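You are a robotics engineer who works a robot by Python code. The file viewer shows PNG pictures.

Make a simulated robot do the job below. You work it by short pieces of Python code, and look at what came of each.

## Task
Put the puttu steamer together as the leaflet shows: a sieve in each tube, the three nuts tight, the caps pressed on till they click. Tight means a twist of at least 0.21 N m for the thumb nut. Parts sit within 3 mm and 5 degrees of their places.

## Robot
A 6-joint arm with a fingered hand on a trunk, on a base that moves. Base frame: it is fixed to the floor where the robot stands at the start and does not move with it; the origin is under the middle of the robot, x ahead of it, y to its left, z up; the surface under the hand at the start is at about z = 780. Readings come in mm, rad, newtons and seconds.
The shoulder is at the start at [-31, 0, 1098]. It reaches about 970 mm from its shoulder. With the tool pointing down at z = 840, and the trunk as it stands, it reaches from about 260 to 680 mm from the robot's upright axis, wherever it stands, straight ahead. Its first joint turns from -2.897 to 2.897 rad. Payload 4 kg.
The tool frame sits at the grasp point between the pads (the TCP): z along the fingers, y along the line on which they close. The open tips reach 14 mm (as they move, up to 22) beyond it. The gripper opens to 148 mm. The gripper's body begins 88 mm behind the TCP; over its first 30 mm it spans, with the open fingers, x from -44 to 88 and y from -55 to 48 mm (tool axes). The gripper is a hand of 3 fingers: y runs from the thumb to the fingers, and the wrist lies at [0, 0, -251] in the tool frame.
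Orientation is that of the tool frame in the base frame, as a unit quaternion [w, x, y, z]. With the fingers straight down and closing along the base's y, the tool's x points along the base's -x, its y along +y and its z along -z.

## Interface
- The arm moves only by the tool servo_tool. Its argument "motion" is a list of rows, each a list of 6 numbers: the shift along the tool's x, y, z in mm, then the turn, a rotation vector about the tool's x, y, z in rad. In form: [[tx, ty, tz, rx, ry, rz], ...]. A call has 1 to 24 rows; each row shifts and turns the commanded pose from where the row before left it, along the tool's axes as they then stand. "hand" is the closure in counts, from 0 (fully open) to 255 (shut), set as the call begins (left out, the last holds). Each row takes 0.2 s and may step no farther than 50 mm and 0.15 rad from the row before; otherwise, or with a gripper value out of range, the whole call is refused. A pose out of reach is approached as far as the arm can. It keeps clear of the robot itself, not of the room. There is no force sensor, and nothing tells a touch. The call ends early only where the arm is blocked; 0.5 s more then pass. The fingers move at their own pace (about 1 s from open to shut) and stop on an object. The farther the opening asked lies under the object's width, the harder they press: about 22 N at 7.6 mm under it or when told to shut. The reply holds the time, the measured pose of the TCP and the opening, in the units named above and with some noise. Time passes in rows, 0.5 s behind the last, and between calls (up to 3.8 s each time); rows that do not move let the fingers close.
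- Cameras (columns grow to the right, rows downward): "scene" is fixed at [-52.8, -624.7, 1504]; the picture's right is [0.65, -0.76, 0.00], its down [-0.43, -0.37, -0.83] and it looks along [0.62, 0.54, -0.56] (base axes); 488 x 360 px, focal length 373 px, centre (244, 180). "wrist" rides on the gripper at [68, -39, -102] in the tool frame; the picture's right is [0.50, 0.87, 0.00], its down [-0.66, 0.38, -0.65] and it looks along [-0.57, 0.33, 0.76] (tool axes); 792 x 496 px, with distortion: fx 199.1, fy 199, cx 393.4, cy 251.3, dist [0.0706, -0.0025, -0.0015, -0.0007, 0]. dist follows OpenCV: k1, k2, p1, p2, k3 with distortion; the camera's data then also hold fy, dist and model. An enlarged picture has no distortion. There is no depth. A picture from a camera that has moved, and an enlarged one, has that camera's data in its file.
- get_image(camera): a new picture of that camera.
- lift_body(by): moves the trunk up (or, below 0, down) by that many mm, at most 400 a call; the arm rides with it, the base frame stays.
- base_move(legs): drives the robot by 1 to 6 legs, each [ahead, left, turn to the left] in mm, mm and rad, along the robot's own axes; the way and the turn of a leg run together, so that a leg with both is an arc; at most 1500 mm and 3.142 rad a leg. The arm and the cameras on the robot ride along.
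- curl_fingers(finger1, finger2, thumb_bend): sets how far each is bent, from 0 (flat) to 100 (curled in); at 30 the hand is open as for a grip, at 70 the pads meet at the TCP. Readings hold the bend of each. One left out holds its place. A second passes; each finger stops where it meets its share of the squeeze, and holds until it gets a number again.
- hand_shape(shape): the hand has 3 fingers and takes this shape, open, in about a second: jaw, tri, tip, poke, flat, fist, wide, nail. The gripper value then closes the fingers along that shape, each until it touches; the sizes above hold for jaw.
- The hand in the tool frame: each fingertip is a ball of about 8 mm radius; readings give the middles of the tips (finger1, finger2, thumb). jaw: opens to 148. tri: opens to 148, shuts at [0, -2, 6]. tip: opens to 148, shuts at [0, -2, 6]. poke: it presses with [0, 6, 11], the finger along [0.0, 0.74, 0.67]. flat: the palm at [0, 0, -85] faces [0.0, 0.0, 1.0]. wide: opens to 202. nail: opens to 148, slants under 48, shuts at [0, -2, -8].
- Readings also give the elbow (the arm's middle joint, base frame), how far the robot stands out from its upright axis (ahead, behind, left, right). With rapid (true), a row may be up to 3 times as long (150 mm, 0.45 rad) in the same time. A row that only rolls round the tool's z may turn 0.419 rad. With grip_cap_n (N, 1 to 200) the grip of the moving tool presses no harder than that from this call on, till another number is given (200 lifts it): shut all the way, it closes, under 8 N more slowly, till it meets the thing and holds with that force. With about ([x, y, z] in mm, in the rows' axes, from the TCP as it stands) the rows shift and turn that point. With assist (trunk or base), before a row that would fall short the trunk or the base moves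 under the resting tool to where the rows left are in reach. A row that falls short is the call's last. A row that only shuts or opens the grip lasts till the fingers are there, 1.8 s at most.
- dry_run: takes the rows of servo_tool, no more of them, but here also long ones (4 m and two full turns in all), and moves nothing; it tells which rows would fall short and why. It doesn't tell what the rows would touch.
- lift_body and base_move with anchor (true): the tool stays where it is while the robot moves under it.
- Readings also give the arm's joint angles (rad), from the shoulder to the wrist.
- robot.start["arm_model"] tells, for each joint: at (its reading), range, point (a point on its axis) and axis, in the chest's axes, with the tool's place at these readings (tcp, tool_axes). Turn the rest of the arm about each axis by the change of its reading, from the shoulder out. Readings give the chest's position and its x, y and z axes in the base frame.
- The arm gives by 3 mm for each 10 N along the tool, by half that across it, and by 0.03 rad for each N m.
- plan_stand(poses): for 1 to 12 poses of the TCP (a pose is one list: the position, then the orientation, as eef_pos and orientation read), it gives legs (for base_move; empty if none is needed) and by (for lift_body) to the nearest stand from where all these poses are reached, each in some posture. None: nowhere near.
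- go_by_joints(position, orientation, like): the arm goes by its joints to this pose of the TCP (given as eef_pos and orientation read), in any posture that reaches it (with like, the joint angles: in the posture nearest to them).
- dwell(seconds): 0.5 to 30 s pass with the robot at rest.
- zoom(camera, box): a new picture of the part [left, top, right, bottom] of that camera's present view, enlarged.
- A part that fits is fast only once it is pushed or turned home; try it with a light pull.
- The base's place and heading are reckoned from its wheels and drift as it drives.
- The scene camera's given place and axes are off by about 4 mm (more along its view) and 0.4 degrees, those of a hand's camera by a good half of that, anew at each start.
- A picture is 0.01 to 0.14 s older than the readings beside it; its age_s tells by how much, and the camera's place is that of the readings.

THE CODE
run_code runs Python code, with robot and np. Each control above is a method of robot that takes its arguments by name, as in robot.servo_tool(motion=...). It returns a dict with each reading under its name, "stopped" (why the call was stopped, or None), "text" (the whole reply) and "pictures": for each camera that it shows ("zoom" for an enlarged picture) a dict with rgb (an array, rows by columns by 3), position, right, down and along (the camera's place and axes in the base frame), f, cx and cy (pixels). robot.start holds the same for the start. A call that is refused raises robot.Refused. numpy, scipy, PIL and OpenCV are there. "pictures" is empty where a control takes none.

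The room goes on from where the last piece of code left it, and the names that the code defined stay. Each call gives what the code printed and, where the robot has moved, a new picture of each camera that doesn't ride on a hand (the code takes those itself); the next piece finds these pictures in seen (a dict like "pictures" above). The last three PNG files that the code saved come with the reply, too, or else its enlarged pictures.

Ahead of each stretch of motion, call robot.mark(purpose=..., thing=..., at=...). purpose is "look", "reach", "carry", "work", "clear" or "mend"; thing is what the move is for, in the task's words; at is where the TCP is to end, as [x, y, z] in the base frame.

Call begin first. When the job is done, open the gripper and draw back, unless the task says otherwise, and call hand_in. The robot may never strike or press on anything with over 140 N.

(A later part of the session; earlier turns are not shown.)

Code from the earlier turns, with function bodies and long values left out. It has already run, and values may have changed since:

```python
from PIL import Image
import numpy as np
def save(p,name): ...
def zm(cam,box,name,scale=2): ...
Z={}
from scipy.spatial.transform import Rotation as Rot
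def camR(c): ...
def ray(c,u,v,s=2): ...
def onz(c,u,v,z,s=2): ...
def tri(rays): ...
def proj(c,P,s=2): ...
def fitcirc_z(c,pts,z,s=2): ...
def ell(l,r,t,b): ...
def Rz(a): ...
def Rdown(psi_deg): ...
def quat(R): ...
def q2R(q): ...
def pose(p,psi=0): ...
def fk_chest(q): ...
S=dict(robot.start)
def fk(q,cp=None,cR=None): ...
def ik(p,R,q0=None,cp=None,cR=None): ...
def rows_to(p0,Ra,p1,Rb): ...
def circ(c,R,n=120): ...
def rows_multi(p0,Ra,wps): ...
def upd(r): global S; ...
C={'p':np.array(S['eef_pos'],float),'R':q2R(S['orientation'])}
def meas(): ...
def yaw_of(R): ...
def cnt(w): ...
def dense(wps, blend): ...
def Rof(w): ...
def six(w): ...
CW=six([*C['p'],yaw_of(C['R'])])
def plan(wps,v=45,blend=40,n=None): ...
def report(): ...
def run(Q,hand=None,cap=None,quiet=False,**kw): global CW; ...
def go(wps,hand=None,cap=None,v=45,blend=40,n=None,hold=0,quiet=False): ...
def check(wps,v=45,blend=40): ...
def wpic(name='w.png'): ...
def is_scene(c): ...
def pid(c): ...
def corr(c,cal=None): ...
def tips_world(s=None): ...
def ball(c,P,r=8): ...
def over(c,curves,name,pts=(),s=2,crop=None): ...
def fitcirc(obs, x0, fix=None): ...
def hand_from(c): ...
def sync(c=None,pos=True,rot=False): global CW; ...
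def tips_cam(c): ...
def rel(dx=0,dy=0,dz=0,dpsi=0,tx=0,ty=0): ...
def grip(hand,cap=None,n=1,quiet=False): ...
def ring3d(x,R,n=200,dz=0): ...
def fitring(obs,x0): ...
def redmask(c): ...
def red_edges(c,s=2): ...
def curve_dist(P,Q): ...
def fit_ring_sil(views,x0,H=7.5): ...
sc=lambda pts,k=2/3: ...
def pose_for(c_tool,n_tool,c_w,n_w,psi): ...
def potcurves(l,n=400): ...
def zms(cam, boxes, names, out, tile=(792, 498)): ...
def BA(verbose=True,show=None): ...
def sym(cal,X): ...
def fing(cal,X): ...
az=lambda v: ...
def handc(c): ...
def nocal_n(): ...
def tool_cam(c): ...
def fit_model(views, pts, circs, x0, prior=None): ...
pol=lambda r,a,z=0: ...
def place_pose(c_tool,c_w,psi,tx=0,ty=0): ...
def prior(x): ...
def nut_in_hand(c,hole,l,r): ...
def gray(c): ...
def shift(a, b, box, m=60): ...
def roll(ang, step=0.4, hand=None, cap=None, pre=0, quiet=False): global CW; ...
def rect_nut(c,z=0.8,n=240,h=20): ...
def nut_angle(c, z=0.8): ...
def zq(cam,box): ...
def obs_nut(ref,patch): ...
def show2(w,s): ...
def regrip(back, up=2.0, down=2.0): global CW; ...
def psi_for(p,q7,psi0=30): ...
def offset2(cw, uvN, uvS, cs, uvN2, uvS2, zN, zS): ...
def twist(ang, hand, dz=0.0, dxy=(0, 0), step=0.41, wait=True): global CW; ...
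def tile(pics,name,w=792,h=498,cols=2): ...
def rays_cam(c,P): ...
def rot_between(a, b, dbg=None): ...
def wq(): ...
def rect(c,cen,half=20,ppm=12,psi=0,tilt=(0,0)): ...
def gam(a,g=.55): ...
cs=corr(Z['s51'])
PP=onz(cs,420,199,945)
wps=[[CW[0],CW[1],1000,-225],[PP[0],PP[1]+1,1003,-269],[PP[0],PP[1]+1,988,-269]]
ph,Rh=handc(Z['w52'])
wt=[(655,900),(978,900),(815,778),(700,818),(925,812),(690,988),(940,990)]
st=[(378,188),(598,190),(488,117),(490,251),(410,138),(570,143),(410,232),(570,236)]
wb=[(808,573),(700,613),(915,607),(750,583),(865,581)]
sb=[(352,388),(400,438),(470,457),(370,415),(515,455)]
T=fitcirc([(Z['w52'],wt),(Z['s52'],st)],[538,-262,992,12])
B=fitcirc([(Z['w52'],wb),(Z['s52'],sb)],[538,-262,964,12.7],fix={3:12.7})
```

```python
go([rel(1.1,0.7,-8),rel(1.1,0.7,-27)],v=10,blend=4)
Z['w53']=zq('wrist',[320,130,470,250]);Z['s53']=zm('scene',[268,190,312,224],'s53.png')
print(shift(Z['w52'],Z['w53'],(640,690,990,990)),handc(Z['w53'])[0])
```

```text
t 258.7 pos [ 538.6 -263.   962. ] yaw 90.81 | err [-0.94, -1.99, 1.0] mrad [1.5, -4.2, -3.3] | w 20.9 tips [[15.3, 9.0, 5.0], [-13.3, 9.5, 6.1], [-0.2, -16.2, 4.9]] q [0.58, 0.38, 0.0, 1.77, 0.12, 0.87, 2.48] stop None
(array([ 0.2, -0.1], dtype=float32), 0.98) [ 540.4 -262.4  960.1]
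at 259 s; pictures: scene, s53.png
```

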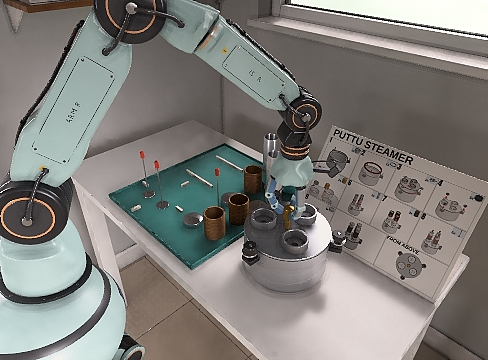

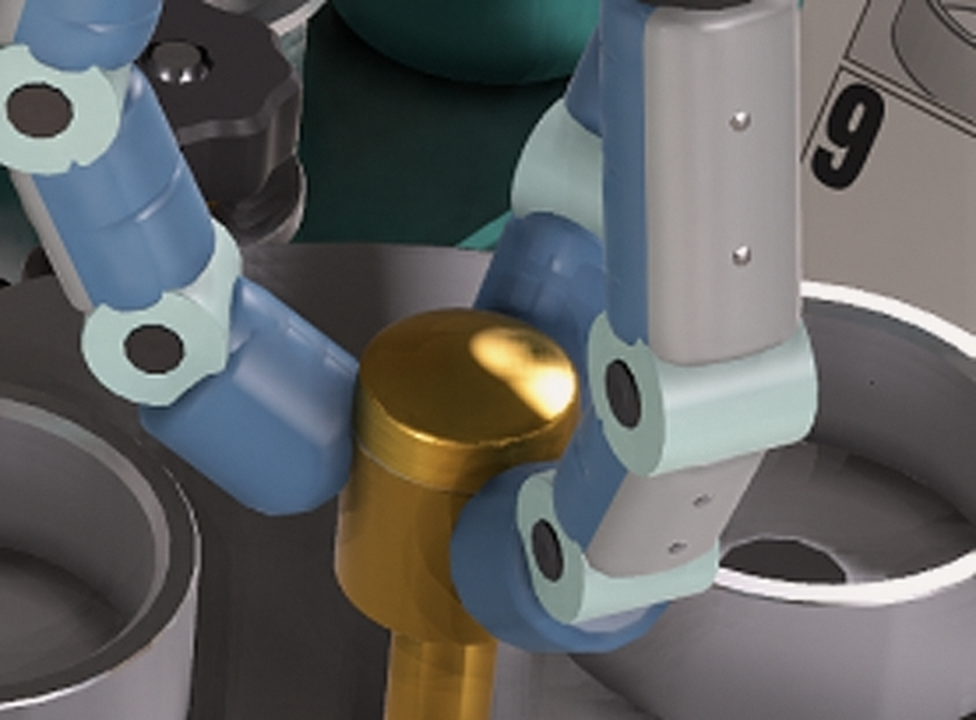

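```python
go([rel(0,0,-16)],v=8)
Z['w54']=zq('wrist',[320,130,470,250]);Z['s54']=zm('scene',[268,190,312,224],'s54.png')
print(shift(Z['w52'],Z['w54'],(640,690,990,990)),handc(Z['w54'])[0],shift(Z['s53'],Z['s54'],(350,300,590,490),m=100))
print(proj(corr(Z['s54']),[[538.3,-262.6,966],[538.3,-262.6,950]]))
```

```text
t 259.7 pos [ 539.7 -263.   946.7] yaw 90.81 | err [0.16, -1.99, 1.7] mrad [1.5, -4.2, -3.3] | w 20.9 tips [[15.3, 9.0, 5.0], [-13.3, 9.5, 6.1], [-0.2, -16.2, 4.9]] q [0.57, 0.4, 0.0, 1.78, 0.12, 0.83, 2.48] stop None
(array([-1.2, -2.5], dtype=float32), 0.96) [ 539.4 -261.7  946.6] (array([-14.5, 110.5], dtype=float32), 0.98)
[[469.1 378.3]
 [458.  491.9]]
at 260 s; pictures: scene, s54.png
```

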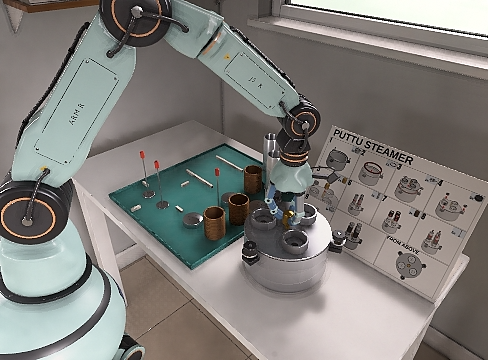

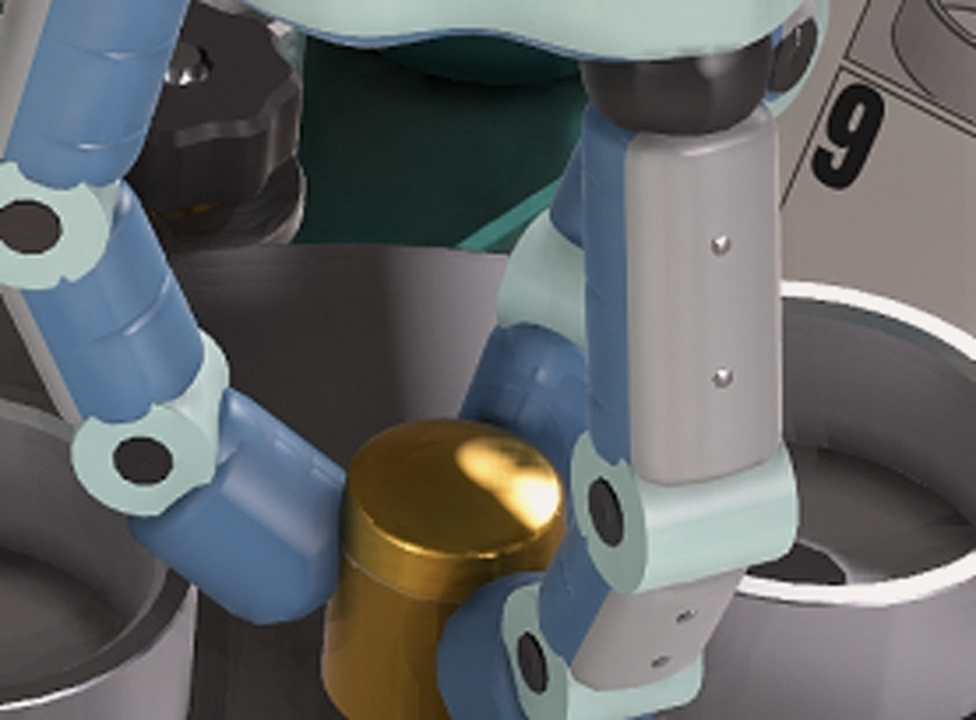

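```python
go([rel(0,0,-2.5)],v=8)
Z['w55']=zq('wrist',[320,130,470,250]);Z['s55']=zm('scene',[268,190,312,224],'s55.png')
print(shift(Z['w52'],Z['w55'],(640,690,990,990)),handc(Z['w55'])[0],shift(Z['s54'],Z['s55'],(340,410,570,600),m=100))
```

```text
t 260.4 pos [ 539.  -262.3  945.5] yaw 90.81 | err [-0.54, -1.29, 3.0] mrad [1.5, -7.1, -3.3] | w 21.3 tips [[15.3, 9.0, 5.0], [-13.3, 9.5, 6.1], [-0.2, -16.2, 4.9]] q [0.57, 0.4, 0.0, 1.78, 0.12, 0.83, 2.48] stop None
(array([-0.8, -0.7], dtype=float32), 0.96) [ 539.4 -261.4  944.6] (array([0.7, 3.2], dtype=float32), 0.99)
at 260 s; pictures: scene, s55.png
```

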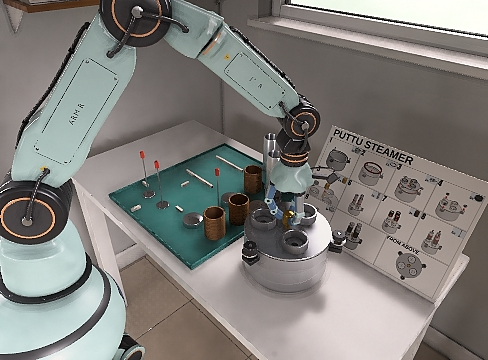

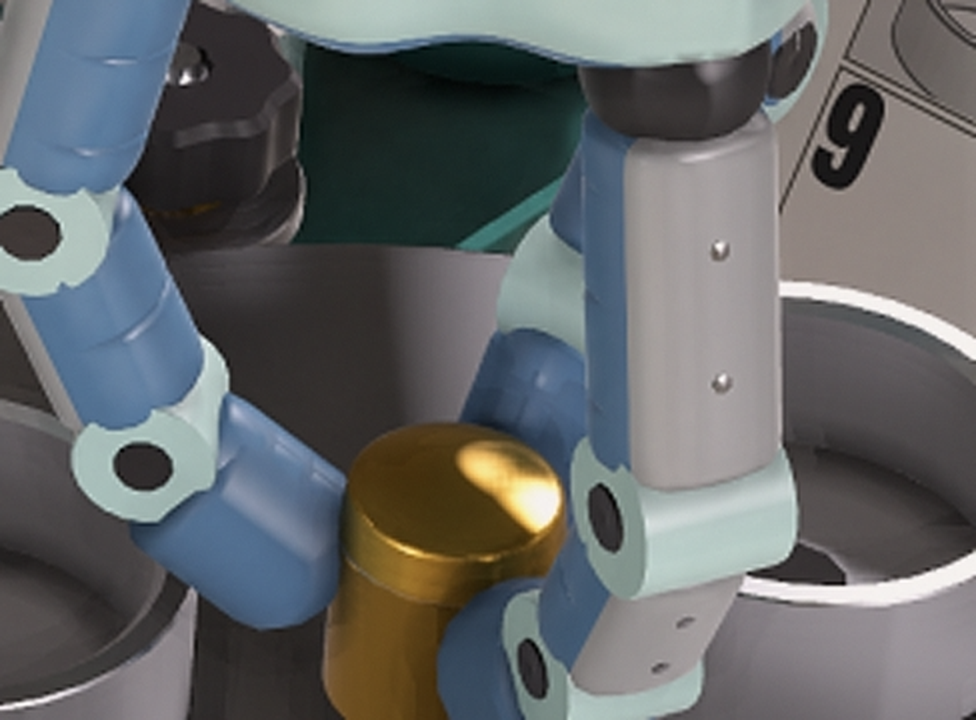

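```python
def sv(c,name,s=2):
    im=Image.fromarray(np.asarray(c['rgb']).astype(np.uint8));im.resize((im.width*s,im.height*s),Image.LANCZOS).save(name)
sv(Z['tubes'],'a.png');sv(Z['w10d'],'b.png');sv(Z['w50f'],'c.png')
print(list(Z.keys()))
```

```text
['ring', 'lid', 'pot', 'nuts', 'mid', 'tubes', 'w_ring', 'w_lid', 'w_nut', 'w1_ring', 'w1_lid', 'w1_nut', 'w2_ring', 'w2_lid', 's2_hand', 'W2', 'W1', 'w3', 'w4', 's4', 'W4', 's5', 'W5', 'w5', 's5b', 's6', 'pot2', 'W7', 's7', 'w7', 'w7b', 's8', 'w8b', 's9', 'W9', 'W10', 'w10a', 'w10b', 'w10c', 's10a', 's10b', 'w10d', 'W11', 'w11', 'w12', 'W13', 'w13', 'W14', 's14a', 's14b', 'w14a', 'w14b', 'w14', 's15a', 's15b', 's16a', 's16b', 's17a', 's17b', 'n_s', 'W18', 'w18', 's18', 'w19', 'w20', 's20', 'w21', 's21', 'w22', 's22', 'w23', 's23', 'w24', 's24', 'w25', 's25', 'w26', 's26', 'w27', 's27', 'w28', 's28', 'w29a', 'w29', 's29', 'w30', 'w30a', 's30a', 'w31', 's31', 'w32', 'w33', 's33', 'w34', 's34', 'w35', 's35', 'w36', 'w37', 's38', 'w39', 's39', 'w40', 'w41', 's41', 'w42', 's42', 'w43', 'w44', 's45', 's45a', 's45b', 's45c', 'w46', 's47', 'w48', 's49', 'lf5', 'w50', 'w50f', 'w51', 's51', 'w52', 's52', 'w53', 's53', 'w54', 's54', 'w55', 's55']
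at 260 s; pictures: a.png, b.png, c.png
```

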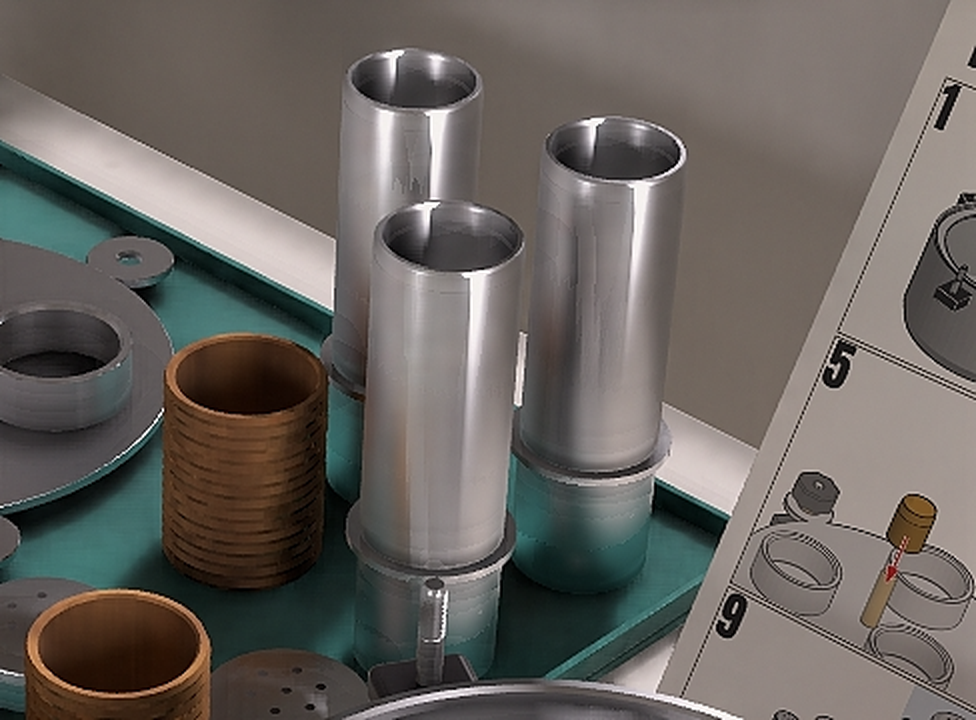

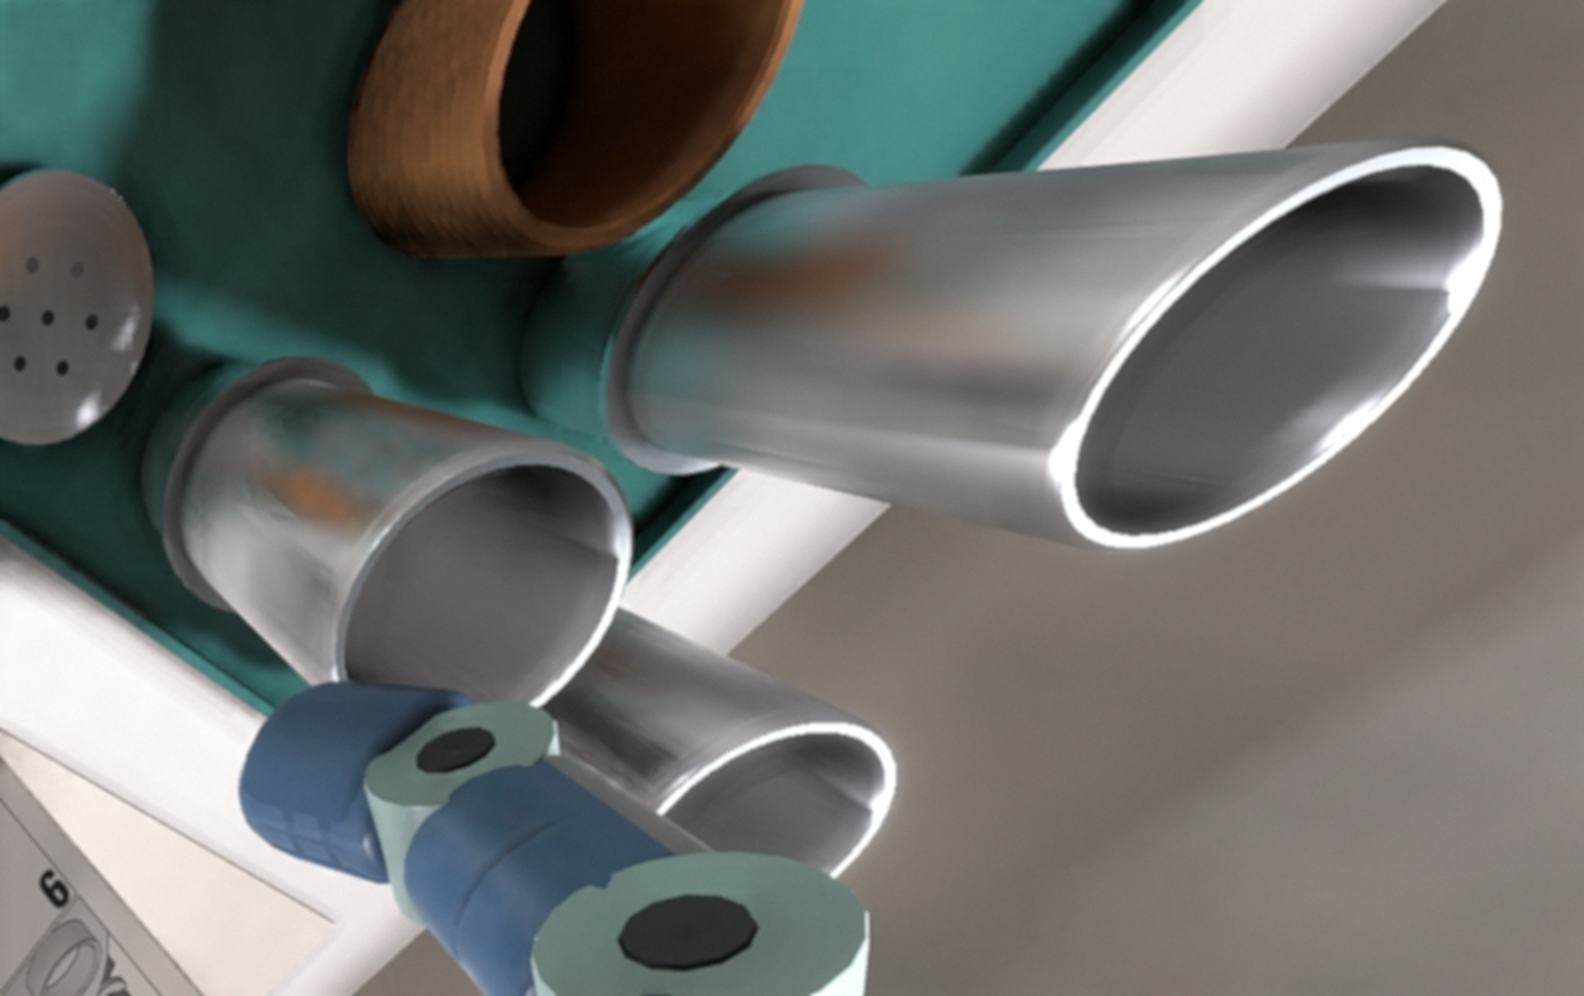

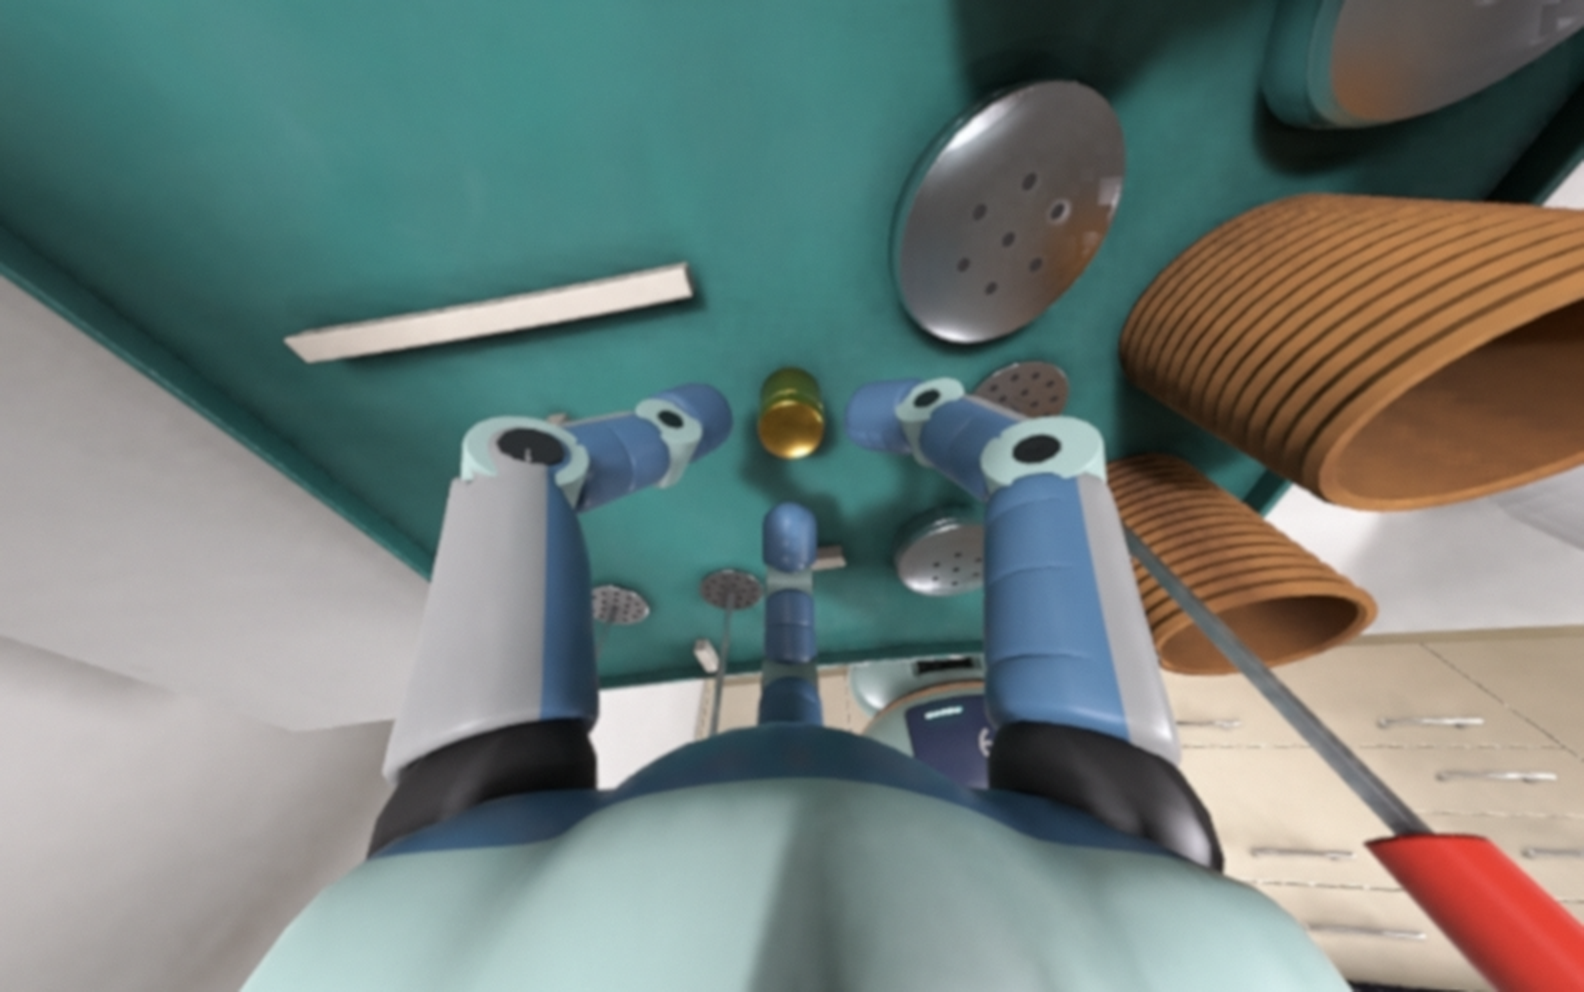

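```python
TS={'t1':[(346,80),(482,82),(412,48),(414,111)],'t2':[(545,148),(686,151),(614,116),(618,183)],'t3':[(381,235),(524,237),(452,199),(452,273)]}
TW={'t1':[(1500,205),(1440,148),(1055,470),(1135,546),(1200,266),(1380,417),(1290,483),(1300,195)],'t3':[(631,550),(540,449),(335,660),(402,507),(578,660)],'t2':[(894,775),(825,724),(700,776),(858,845)]}
for k,x0 in (('t1',(807,-6)),('t2',(811,-88)),('t3',(728,-80))):
    print(k,fitcirc([(Z['tubes'],TS[k]),(Z['w10d'],TW[k])],[*x0,956,23]))
# bottoms and flanges in the scene picture
print('t2 bottom',fitcirc([(Z['tubes'],[(578,593),(530,578),(630,580),(513,550),(647,555)])],[811,-88,786,23],fix={2:786}))
print('t3 flange',fitcirc([(Z['tubes'],[(346,530),(516,532),(430,573),(375,560),(490,561)]),(Z['w10d'],[(163,515),(300,357),(200,418),(205,600)])],[728,-80,836,28]))
print('t2 flange',fitcirc([(Z['tubes'],[(672,440),(590,477),(530,462),(650,465)])],[811,-88,836,28],fix={3:28.5}))
print('sl3',fitcirc([(Z['tubes'],[(164,376),(329,376),(246,333),(246,420)]),(Z['w10d'],[(487,130),(560,253),(700,180),(790,40),(505,25)])],[737,8,860,29]))
```

```text
t1 (array([811.7,  -4.5, 956.7,  23.8]), array([ 0.1,  0.3,  0.4,  0.2,  0. ,  0.1,  0.6, -0.5, -0.3,  0.4, -0.7, -0.4]))
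t2 (array([816.2, -87.2, 956.8,  23.6]), array([ 0.3,  0.4,  0.4,  0.2,  0.4,  0.3, -0.8, -1.2]))
t3 (array([731.8, -80. , 956.5,  23.8]), array([-1.5,  0.4,  0.5,  0.2,  0.4,  0.5, -0.5,  0.9, -1.1]))
t2 bottom (array([819.1, -86.2, 786. ,  24.6]), array([ 0.3,  0.4, -0.9, -0.4,  0.6]))
t3 flange (array([732. , -79.5, 841.8,  29.3]), array([ 0.2,  0.3, -0.1,  0.4, -0.4,  0.2, -0.3, -0.3, -0.1]))
t2 flange (array([ 746.2, -129.5,  895.8,   28.5]), array([ 0. ,  0.1, -0. , -0.1]))
sl3 (array([740.3,  10.1, 860.6,  28.9]), array([ 0.6,  0.7,  0.2,  0.1, -0.8,  0.6, -0.7, -0.5, -0.2]))
at 260 s; pictures: none, as the robot has not moved
```

```python
Z['floor']=zm('scene',[368,270,488,360],'a.png')
def dry(wps):
    Q=[six(w) for w in wps]
    print(robot.dry_run(motion=rows_multi(C['p'],C['R'],[(q[:3],Rof(q)) for q in Q]))['text'].split('\n')[0])
dry([[539,-262,1000,-269],[732,-80,1000,-235],[732,-80,950,-235],[732,-80,1100,-235],[597,-271,1127,-235],[597,-271,1070,-235],[816,-87,990,-235],[816,-87,950,-235],[816,-87,990,-235],[780,-87,1060,-235],[700,-100,1130,-235],[812,-5,990,-235],[812,-5,950,-235]])
print(S['text'] if 'text' in S else S)
```

```text
would fall short: row 7 (row 7: the arm is stretched; short by 4.0 mm and 0.0 rad; another posture of the arm reaches the last pose; with assist the robot looks for a place from which the rows are in reach)
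time: 260.4
eef_pos: [539.0, -262.3, 945.5]
orientation: [-0.003, 0.712, -0.702, 0.002]
grip_width: 21.3
shape: jaw
bend: [65.0, 66.0, 65.0]
fingertips: [[15.3, 9.0, 5.0], [-13.3, 9.5, 6.1], [-0.2, -16.2, 4.9]]
joint angles: [0.572, 0.4, 0.0, 1.784, 0.117, 0.827, 2.48]
elbow: [311.9, -96.1, 1403.9]
joints allow a turn about the tool's z of: [0.524, -5.411]
trunk travel left (down, up): [-250.0, 67.0]
robot x, y, heading: [142.8, 0.6, 0.002]
stands out: [460.0, 293.0, 357.0, 357.0]
chest position: [80.9, 1.8, 1103.5]
chest axes: [[0.9881, -0.0009, -0.1539], [0.0009, 1.0, -0.0002], [0.1539, 0.0, 0.9881]]
at 260 s; pictures: scene, a.png
```

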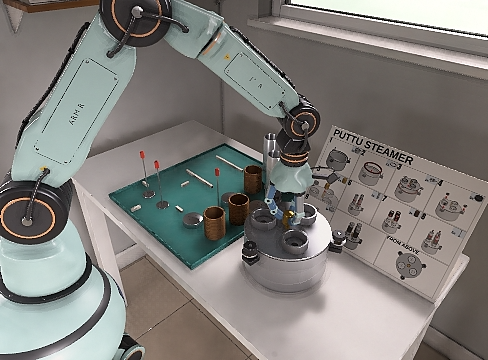

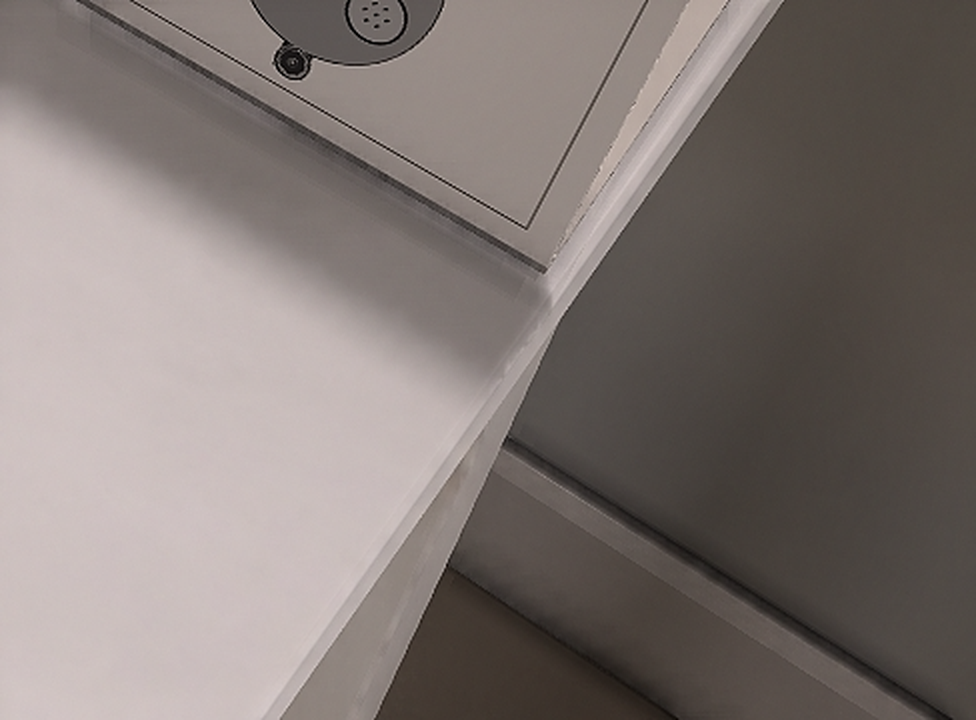

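```python
c=corr(Z['floor']);print('wall',onz(c,447,567,0),onz(c,675,718,0))
def pq(w):
    w=six(w);q=Rot.from_matrix(Rof(w)).as_quat();return [*map(float,w[:3]),float(q[3]),*map(float,q[:3])]
poses=[[816,-87,950,-235],[816,-87,1000,-235],[812,-5,1000,-235],[597,-271,1250,-235],[501,-310,1250,-235],[491,240,940,-200],[491,30,805,-200],[662,-73,805,-235],[740,10,855,-235]]
r=robot.plan_stand(poses=[pq(w) for w in poses]);print(r['text'].split('\n')[:3])
for z in (950,960,970,980,1000):
    for psi in (-235,-89):
        print(z,psi,end=' ');dry([[539,-262,1000,-269],[700,-87,1000,-235],[700,-87,1000,psi],[816.5,-87,z,psi]])
print(robot.start['arm_model'])
```

```text
wall [1206.9 -596.9    0. ] [1197.7 -719.     0. ]
['legs: [[75.0, -75.0, 0.0]]', 'by: 0.0']
950 -235 every row is in reach
950 -89 every row is in reach
960 -235 every row is in reach
960 -89 every row is in reach
970 -235 every row is in reach
970 -89 every row is in reach
980 -235 every row is in reach
980 -89 every row is in reach
1000 -235 would fall short: row 4 (row 4: the arm is stretched; short by 5.0 mm and 0.0 rad; the last pose is in reach with the trunk moved by 50.0 mm; with assist the robot looks for a place from which the rows are in reach)
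1000 -89 would fall short: row 4 (row 4: the arm is stretched; short by 5.0 mm and 0.0 rad; the last pose is in reach with the trunk moved by 50.0 mm; with assist the robot looks for a place from which the rows are in reach)
{'at': [-0.61313, 0.0082, 0.0, 1.7195, -0.09268, 1.28805, -0.93742], 'range': [[-2.86234, 2.86234], [-1.46608, 2.05949], [0.0, 0.0], [0.03491, 2.56563], [-2.86234, 2.86234], [-2.00713, 2.00713], [-3.00197, 3.00197]], 'point': [[30.0, 0.0, -167.5], [30.0, 0.0, 0.0], [30.8, 0.5, 112.3], [63.6, 23.6, 374.1], [157.8, 89.9, 394.4], [347.6, 223.5, 357.6], [358.4, 223.5, 288.5]], 'axis': [[0.0, 0.0, -1.0], [-0.5754, 0.8179, 0.0], [0.0, 0.0, 0.0], [-0.5754, 0.8179, 0.0], [0.8078, 0.5684, -0.1563], [-0.5848, 0.806, -0.0913], [0.1542, -0.0001, -0.988]], 'slides': [False, False, False, False, False, False, False], 'tcp': [386.3, 223.5, 109.9], 'tool_axes': [[-0.988, 0.0001, -0.1542], [0.0001, 1.0, -0.0001], [0.1542, -0.0001, -0.988]]}
at 260 s; pictures: scene
```

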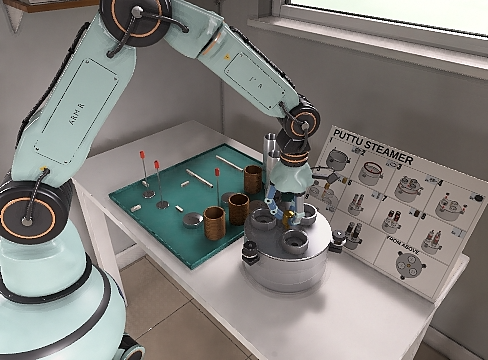

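```python
robot.mark(purpose='clear',thing='brass weight',at=[539.5,-262,995])
grip(cnt(46))
r=upd(robot.lift_body(by=50));print(r['text'])
C['p']=C['p']+[0,0,50];CW[2]+=50;report()
w=sync(pos=False)
Z['s56']=zm('scene',[238,190,356,280],'s56.png')
```

```text
t 261.8 pos [ 538.1 -263.   944.9] yaw 90.81 | err [-1.44, -1.99, 2.4] mrad [2.9, -5.6, -3.3] | w 45.6 tips [[27.2, 15.2, 5.8], [-27.1, 14.9, 5.5], [0.4, -30.4, 6.4]] q [0.57, 0.4, 0.0, 1.78, 0.12, 0.83, 2.48] stop None
time: 263.0
eef_pos: [536.2, -262.1, 992.4]
orientation: [-0.003, 0.712, -0.702, 0.001]
grip_width: 45.0
shape: jaw
bend: [57.0, 58.0, 58.0]
fingertips: [[27.2, 15.2, 5.8], [-27.1, 14.9, 5.5], [0.4, -30.4, 6.4]]
joint angles: [0.581, 0.429, 0.0, 1.841, 0.082, 0.789, 2.491]
elbow: [314.3, -104.3, 1457.2]
trunk travel left (down, up): [-300.0, 17.0]
robot x, y, heading: [142.7, 0.5, 0.002]
stands out: [467.0, 260.0, 357.0, 357.0]
chest position: [95.5, 2.0, 1155.8]
chest axes: [[0.9952, -0.0009, -0.0983], [0.0009, 1.0, 0.0], [0.0983, -0.0001, 0.9952]]
t 263.0 pos [ 536.2 -262.1  992.4] yaw 90.81 | err [-3.34, -1.09, -0.1] mrad [2.9, -5.6, -3.3] | w 45.0 tips [[27.2, 15.2, 5.8], [-27.1, 14.9, 5.5], [0.4, -30.4, 6.4]] q [0.58, 0.43, 0.0, 1.84, 0.08, 0.79, 2.49] stop None
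cam-based TCP [ 536.1 -262.4  992. ] yaw 90.79 minus cmd [-3.5 -1.4 -0.5] mrad [ 2.4 -5.5 -3.6] reading-cam [0.1 0.3 0.4]
at 263 s; pictures: scene, s56.png
```

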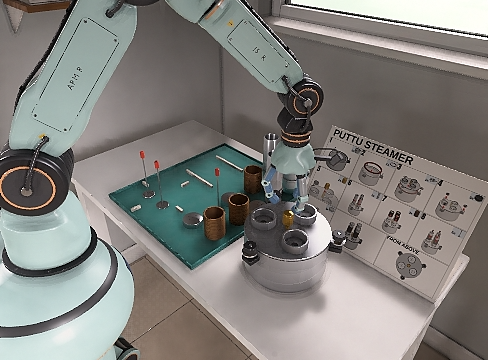

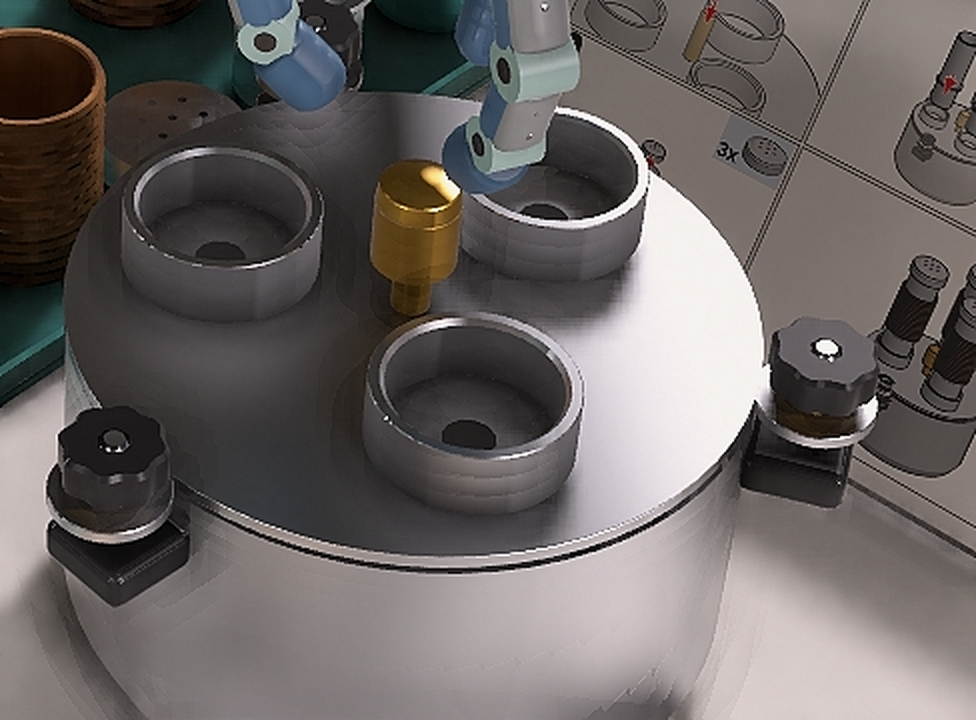

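```python
robot.mark(purpose='reach',thing='tube',at=[732,-80,951])
C['p']=C['p']+[-2,0,-0.5];CW[:3]=C['p']
wps=[[732,-79,997,-240],[732,-79,980,-238]]
check(wps,blend=15);go(wps,blend=15,hand=cnt(66))
Z['w57']=zm('wrist',[290,130,500,290],'w57.png');sync(Z['w57'],pos=False) if False else None
print(handc(Z['w57'])[0]);w=sync(pos=False)
```

```text
8 rows
every row is in reach
t 264.9 pos [734.3 -82.3 981.3] yaw 121.59 | err [2.3, -3.3, 1.3] mrad [1.0, 1.7, -7.2] | w 65.0 tips [[35.6, 19.9, 6.5], [-35.4, 21.6, 6.3], [-0.1, -41.7, 5.6]] q [0.14, 0.72, 0.0, 1.29, 0.02, 1.03, 2.44] stop None
[735.8 -80.8 981.2]
cam-based TCP [735.8 -80.8 981.2] yaw 121.59 minus cmd [ 3.8 -1.8  1.2] mrad [ 2.   3.2 -7.2] reading-cam [-1.5 -1.5  0.1]
at 265 s; pictures: scene, w57.png
```

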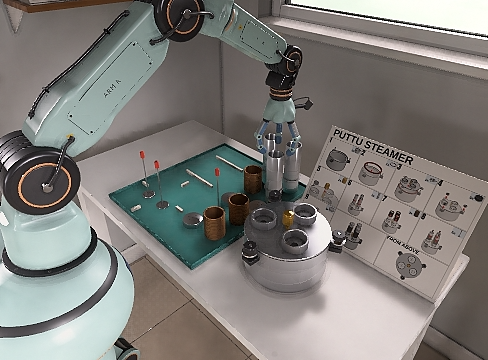

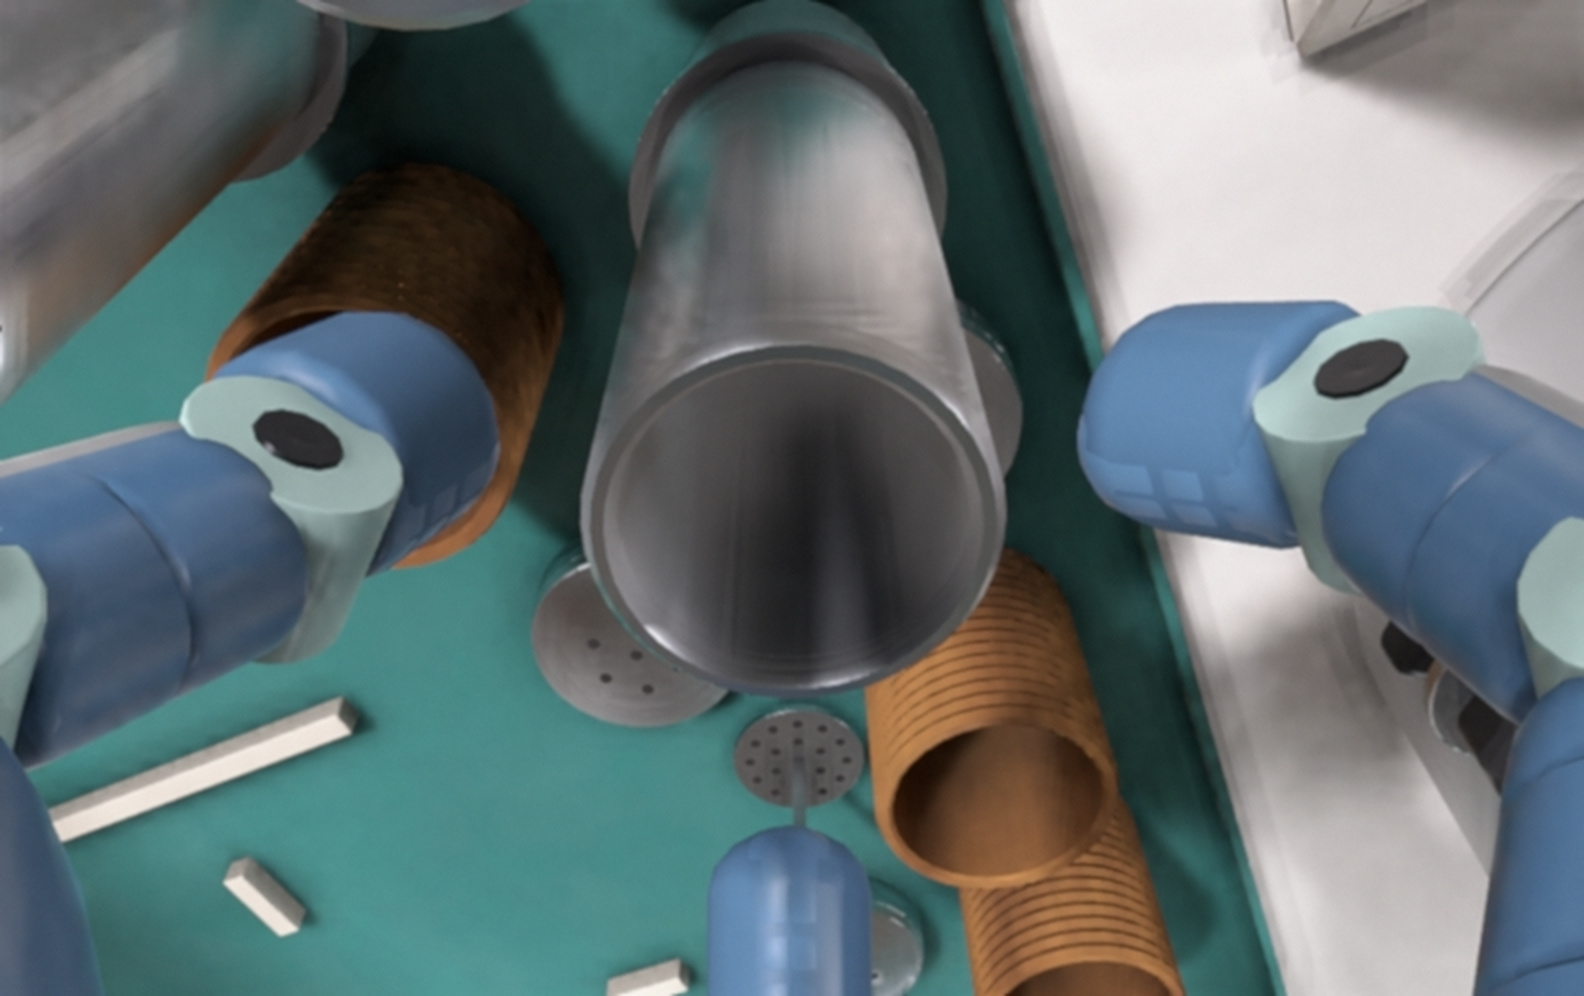

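```python
C['p']=C['p']+[2,0,0.5];CW[:3]=C['p']
ph,Rh=handc(Z['w57'])
pts=[(593,520),(995,520),(795,346),(795,694),(650,400),(940,398),(652,642),(940,640)]
print(ph,fitcirc([(Z['w57'],pts)],[732,-80,956.7,23],fix={2:956.7}))
print(fitcirc([(Z['w57'],pts),(Z['tubes'],TS['t3'][1:])],[732,-80,956.7,23]))
print('flange',fitcirc([(Z['w57'],[(629,195),(946,195),(790,35),(680,78),(895,75)])],[732,-80,841,29],fix={2:841.5}))
over(Z['w57'],[circ([732,-80,956.7],23.3),circ([732,-80,841.5],29.3),circ([732,-80,786],24.2),circ([590,-62,860.5],29),circ([740.3,10.1,860.5],29),circ([571.2,3.5,788.5],21)],'o1.png')
```

```text
[735.8 -80.8 981.2] (array([733.9, -80.7, 956.7,  23.1]), array([ 0.1, -0.1, -0.1, -0. ,  0. ,  0. , -0.1,  0.1]))
(array([733.4, -80.3, 955.9,  23.4]), array([-0.1, -0.1, -0.1, -0.2, -0.1,  0. , -0.4, -0. , -0.4,  0.9,  0.7]))
flange (array([733.1, -80. , 841.5,  29.3]), array([ 0. , -0.1, -0.2,  0. ,  0.2]))
at 265 s; pictures: o1.png
```

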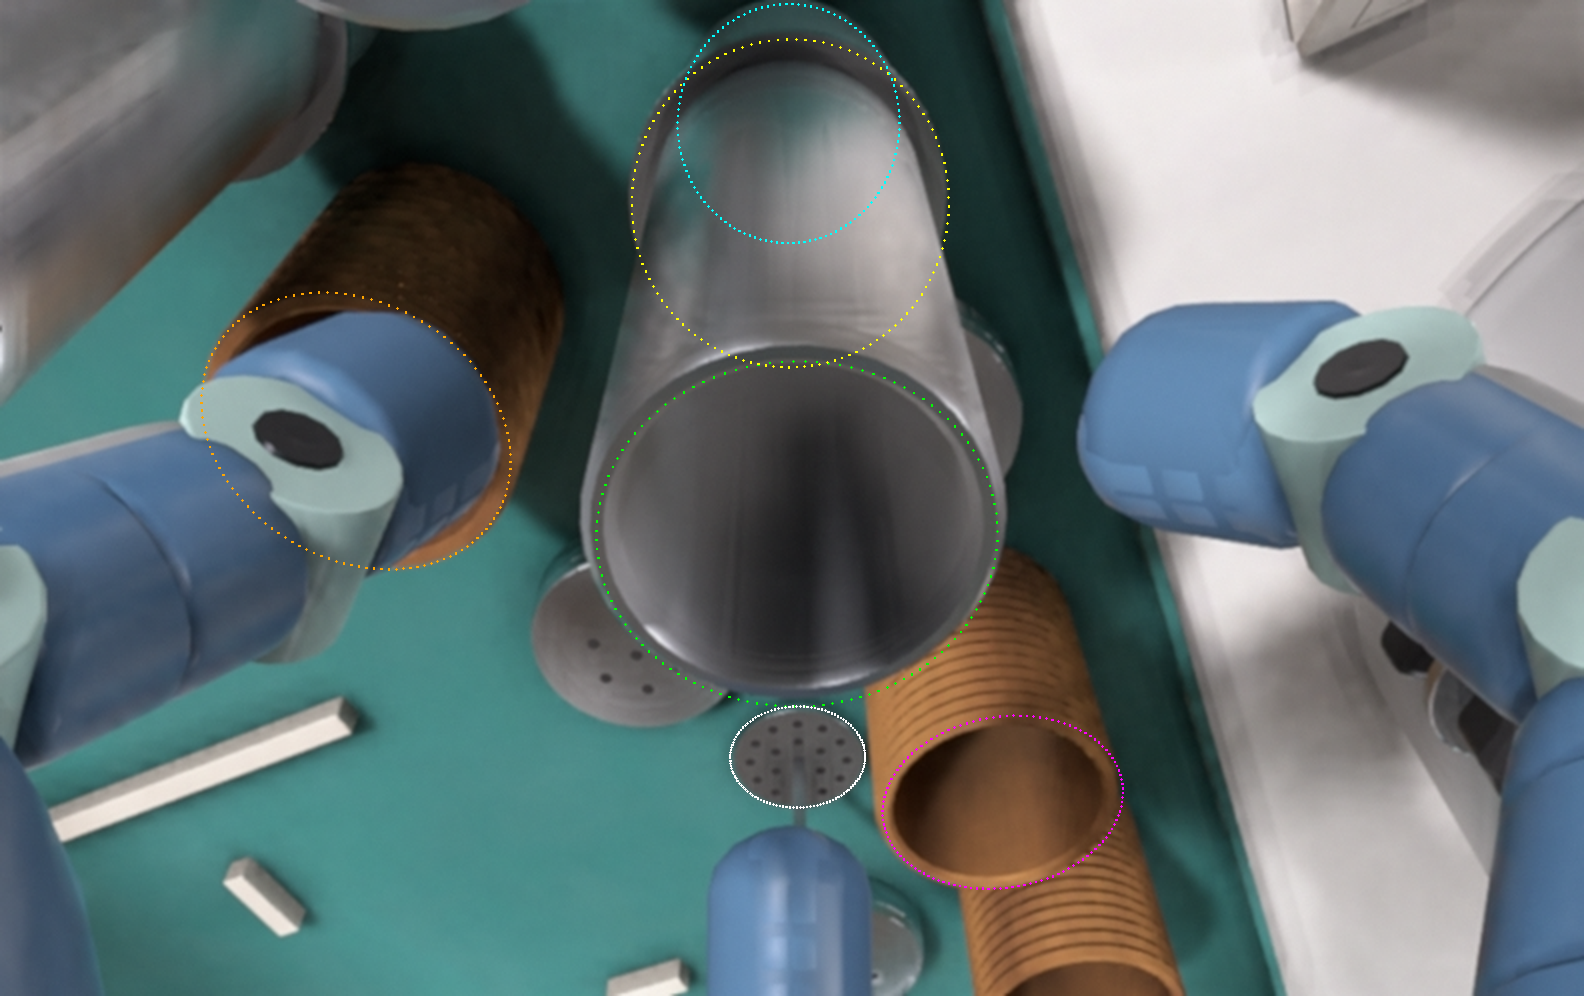

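```python
go([rel(-2.2,0.3,-10),rel(-2.2,0.3,942-981.2)],v=22,blend=8,quiet=True)
Z['s58a']=zq('scene',[250,140,302,215])
grip(255)
Z['w58']=zm('wrist',[290,110,500,310],'w58.png');Z['s58']=zm('scene',[250,140,302,215],'s58.png')
print(handc(Z['w58'])[0])
```

```text
t 267.1 pos [732.8 -80.8 941.5] yaw 121.43 | err [1.0, -2.1, 0.2] mrad [0.0, 0.0, -9.9] | w 43.0 tips [[27.3, 15.4, 4.4], [-24.7, 15.6, 5.2], [-0.2, -26.9, 6.1]] q [0.14, 0.77, 0.0, 1.33, 0.02, 0.94, 2.44] stop None
[733.6 -80.7 941.7]
at 267 s; pictures: scene, w58.png, s58.png
```

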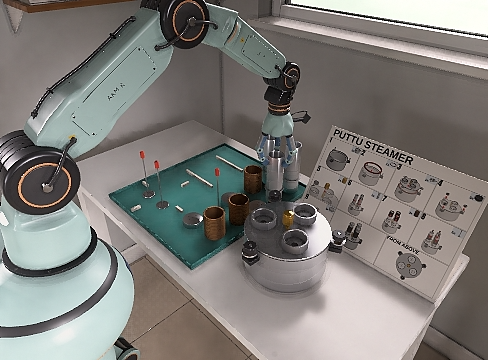

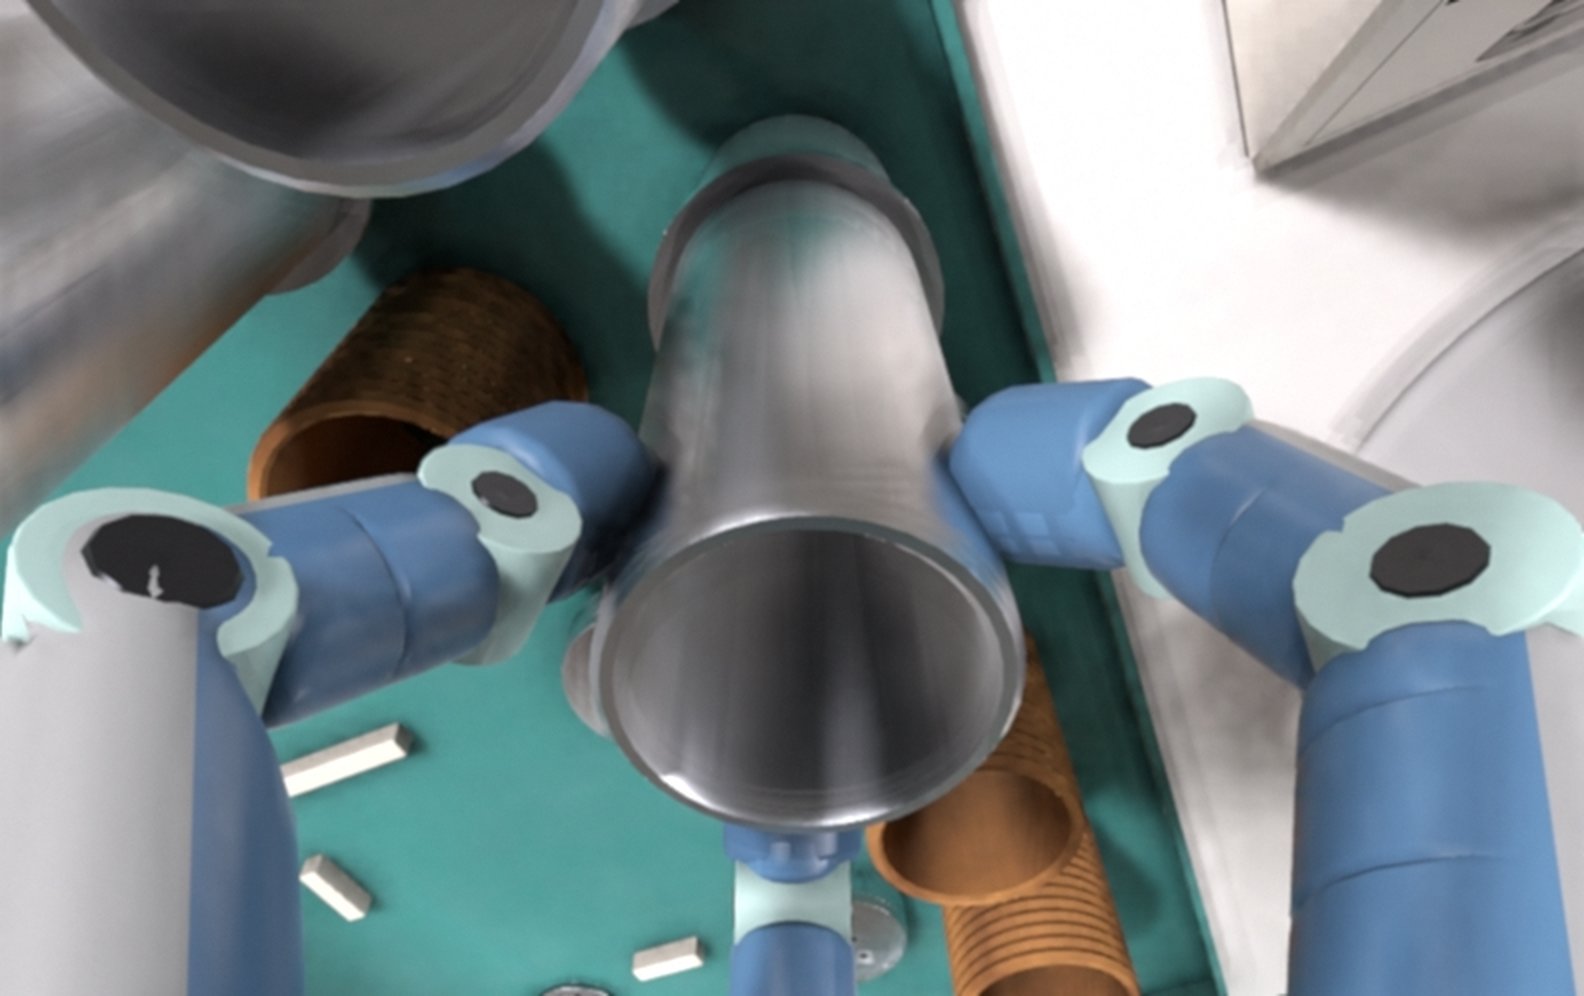

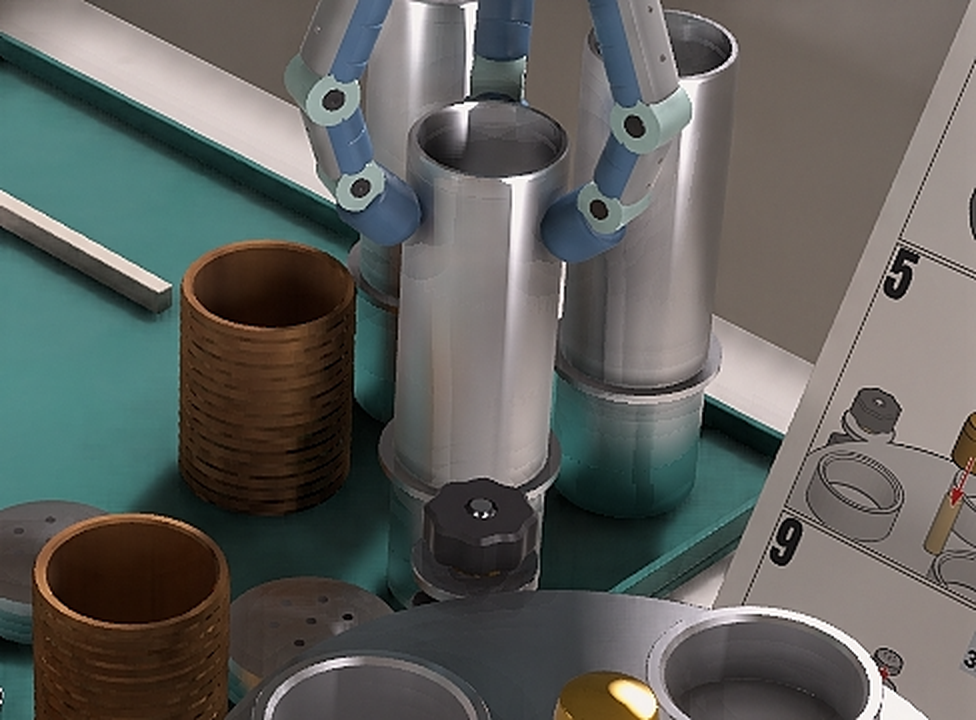

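```python
robot.mark(purpose='carry',thing='tube',at=[597,-271,1062])
wps=[[CW[0],CW[1],1108,-238],[597,-270,1112,-245],[597,-270,1091,-245]]
check(wps,blend=40);go(wps,blend=40,v=40)
Z['w59']=zm('wrist',[340,90,450,170],'w59.png');Z['s59']=zm('scene',[284,186,328,226],'s59.png')
print(handc(Z['w59'])[0])
```

```text
11 rows
every row is in reach
t 269.9 pos [ 596.  -272.7 1092.5] yaw 114.50 | err [-1.0, -2.7, 1.5] mrad [1.1, 1.7, -8.8] | w 42.8 tips [[25.9, 15.1, 5.1], [-24.7, 15.6, 5.2], [-0.2, -26.9, 6.1]] q [0.55, 0.43, 0.0, 1.51, 0.06, 1.12, 2.14] stop None
[ 597.4 -272.1 1092. ]
at 270 s; pictures: scene, w59.png, s59.png
```

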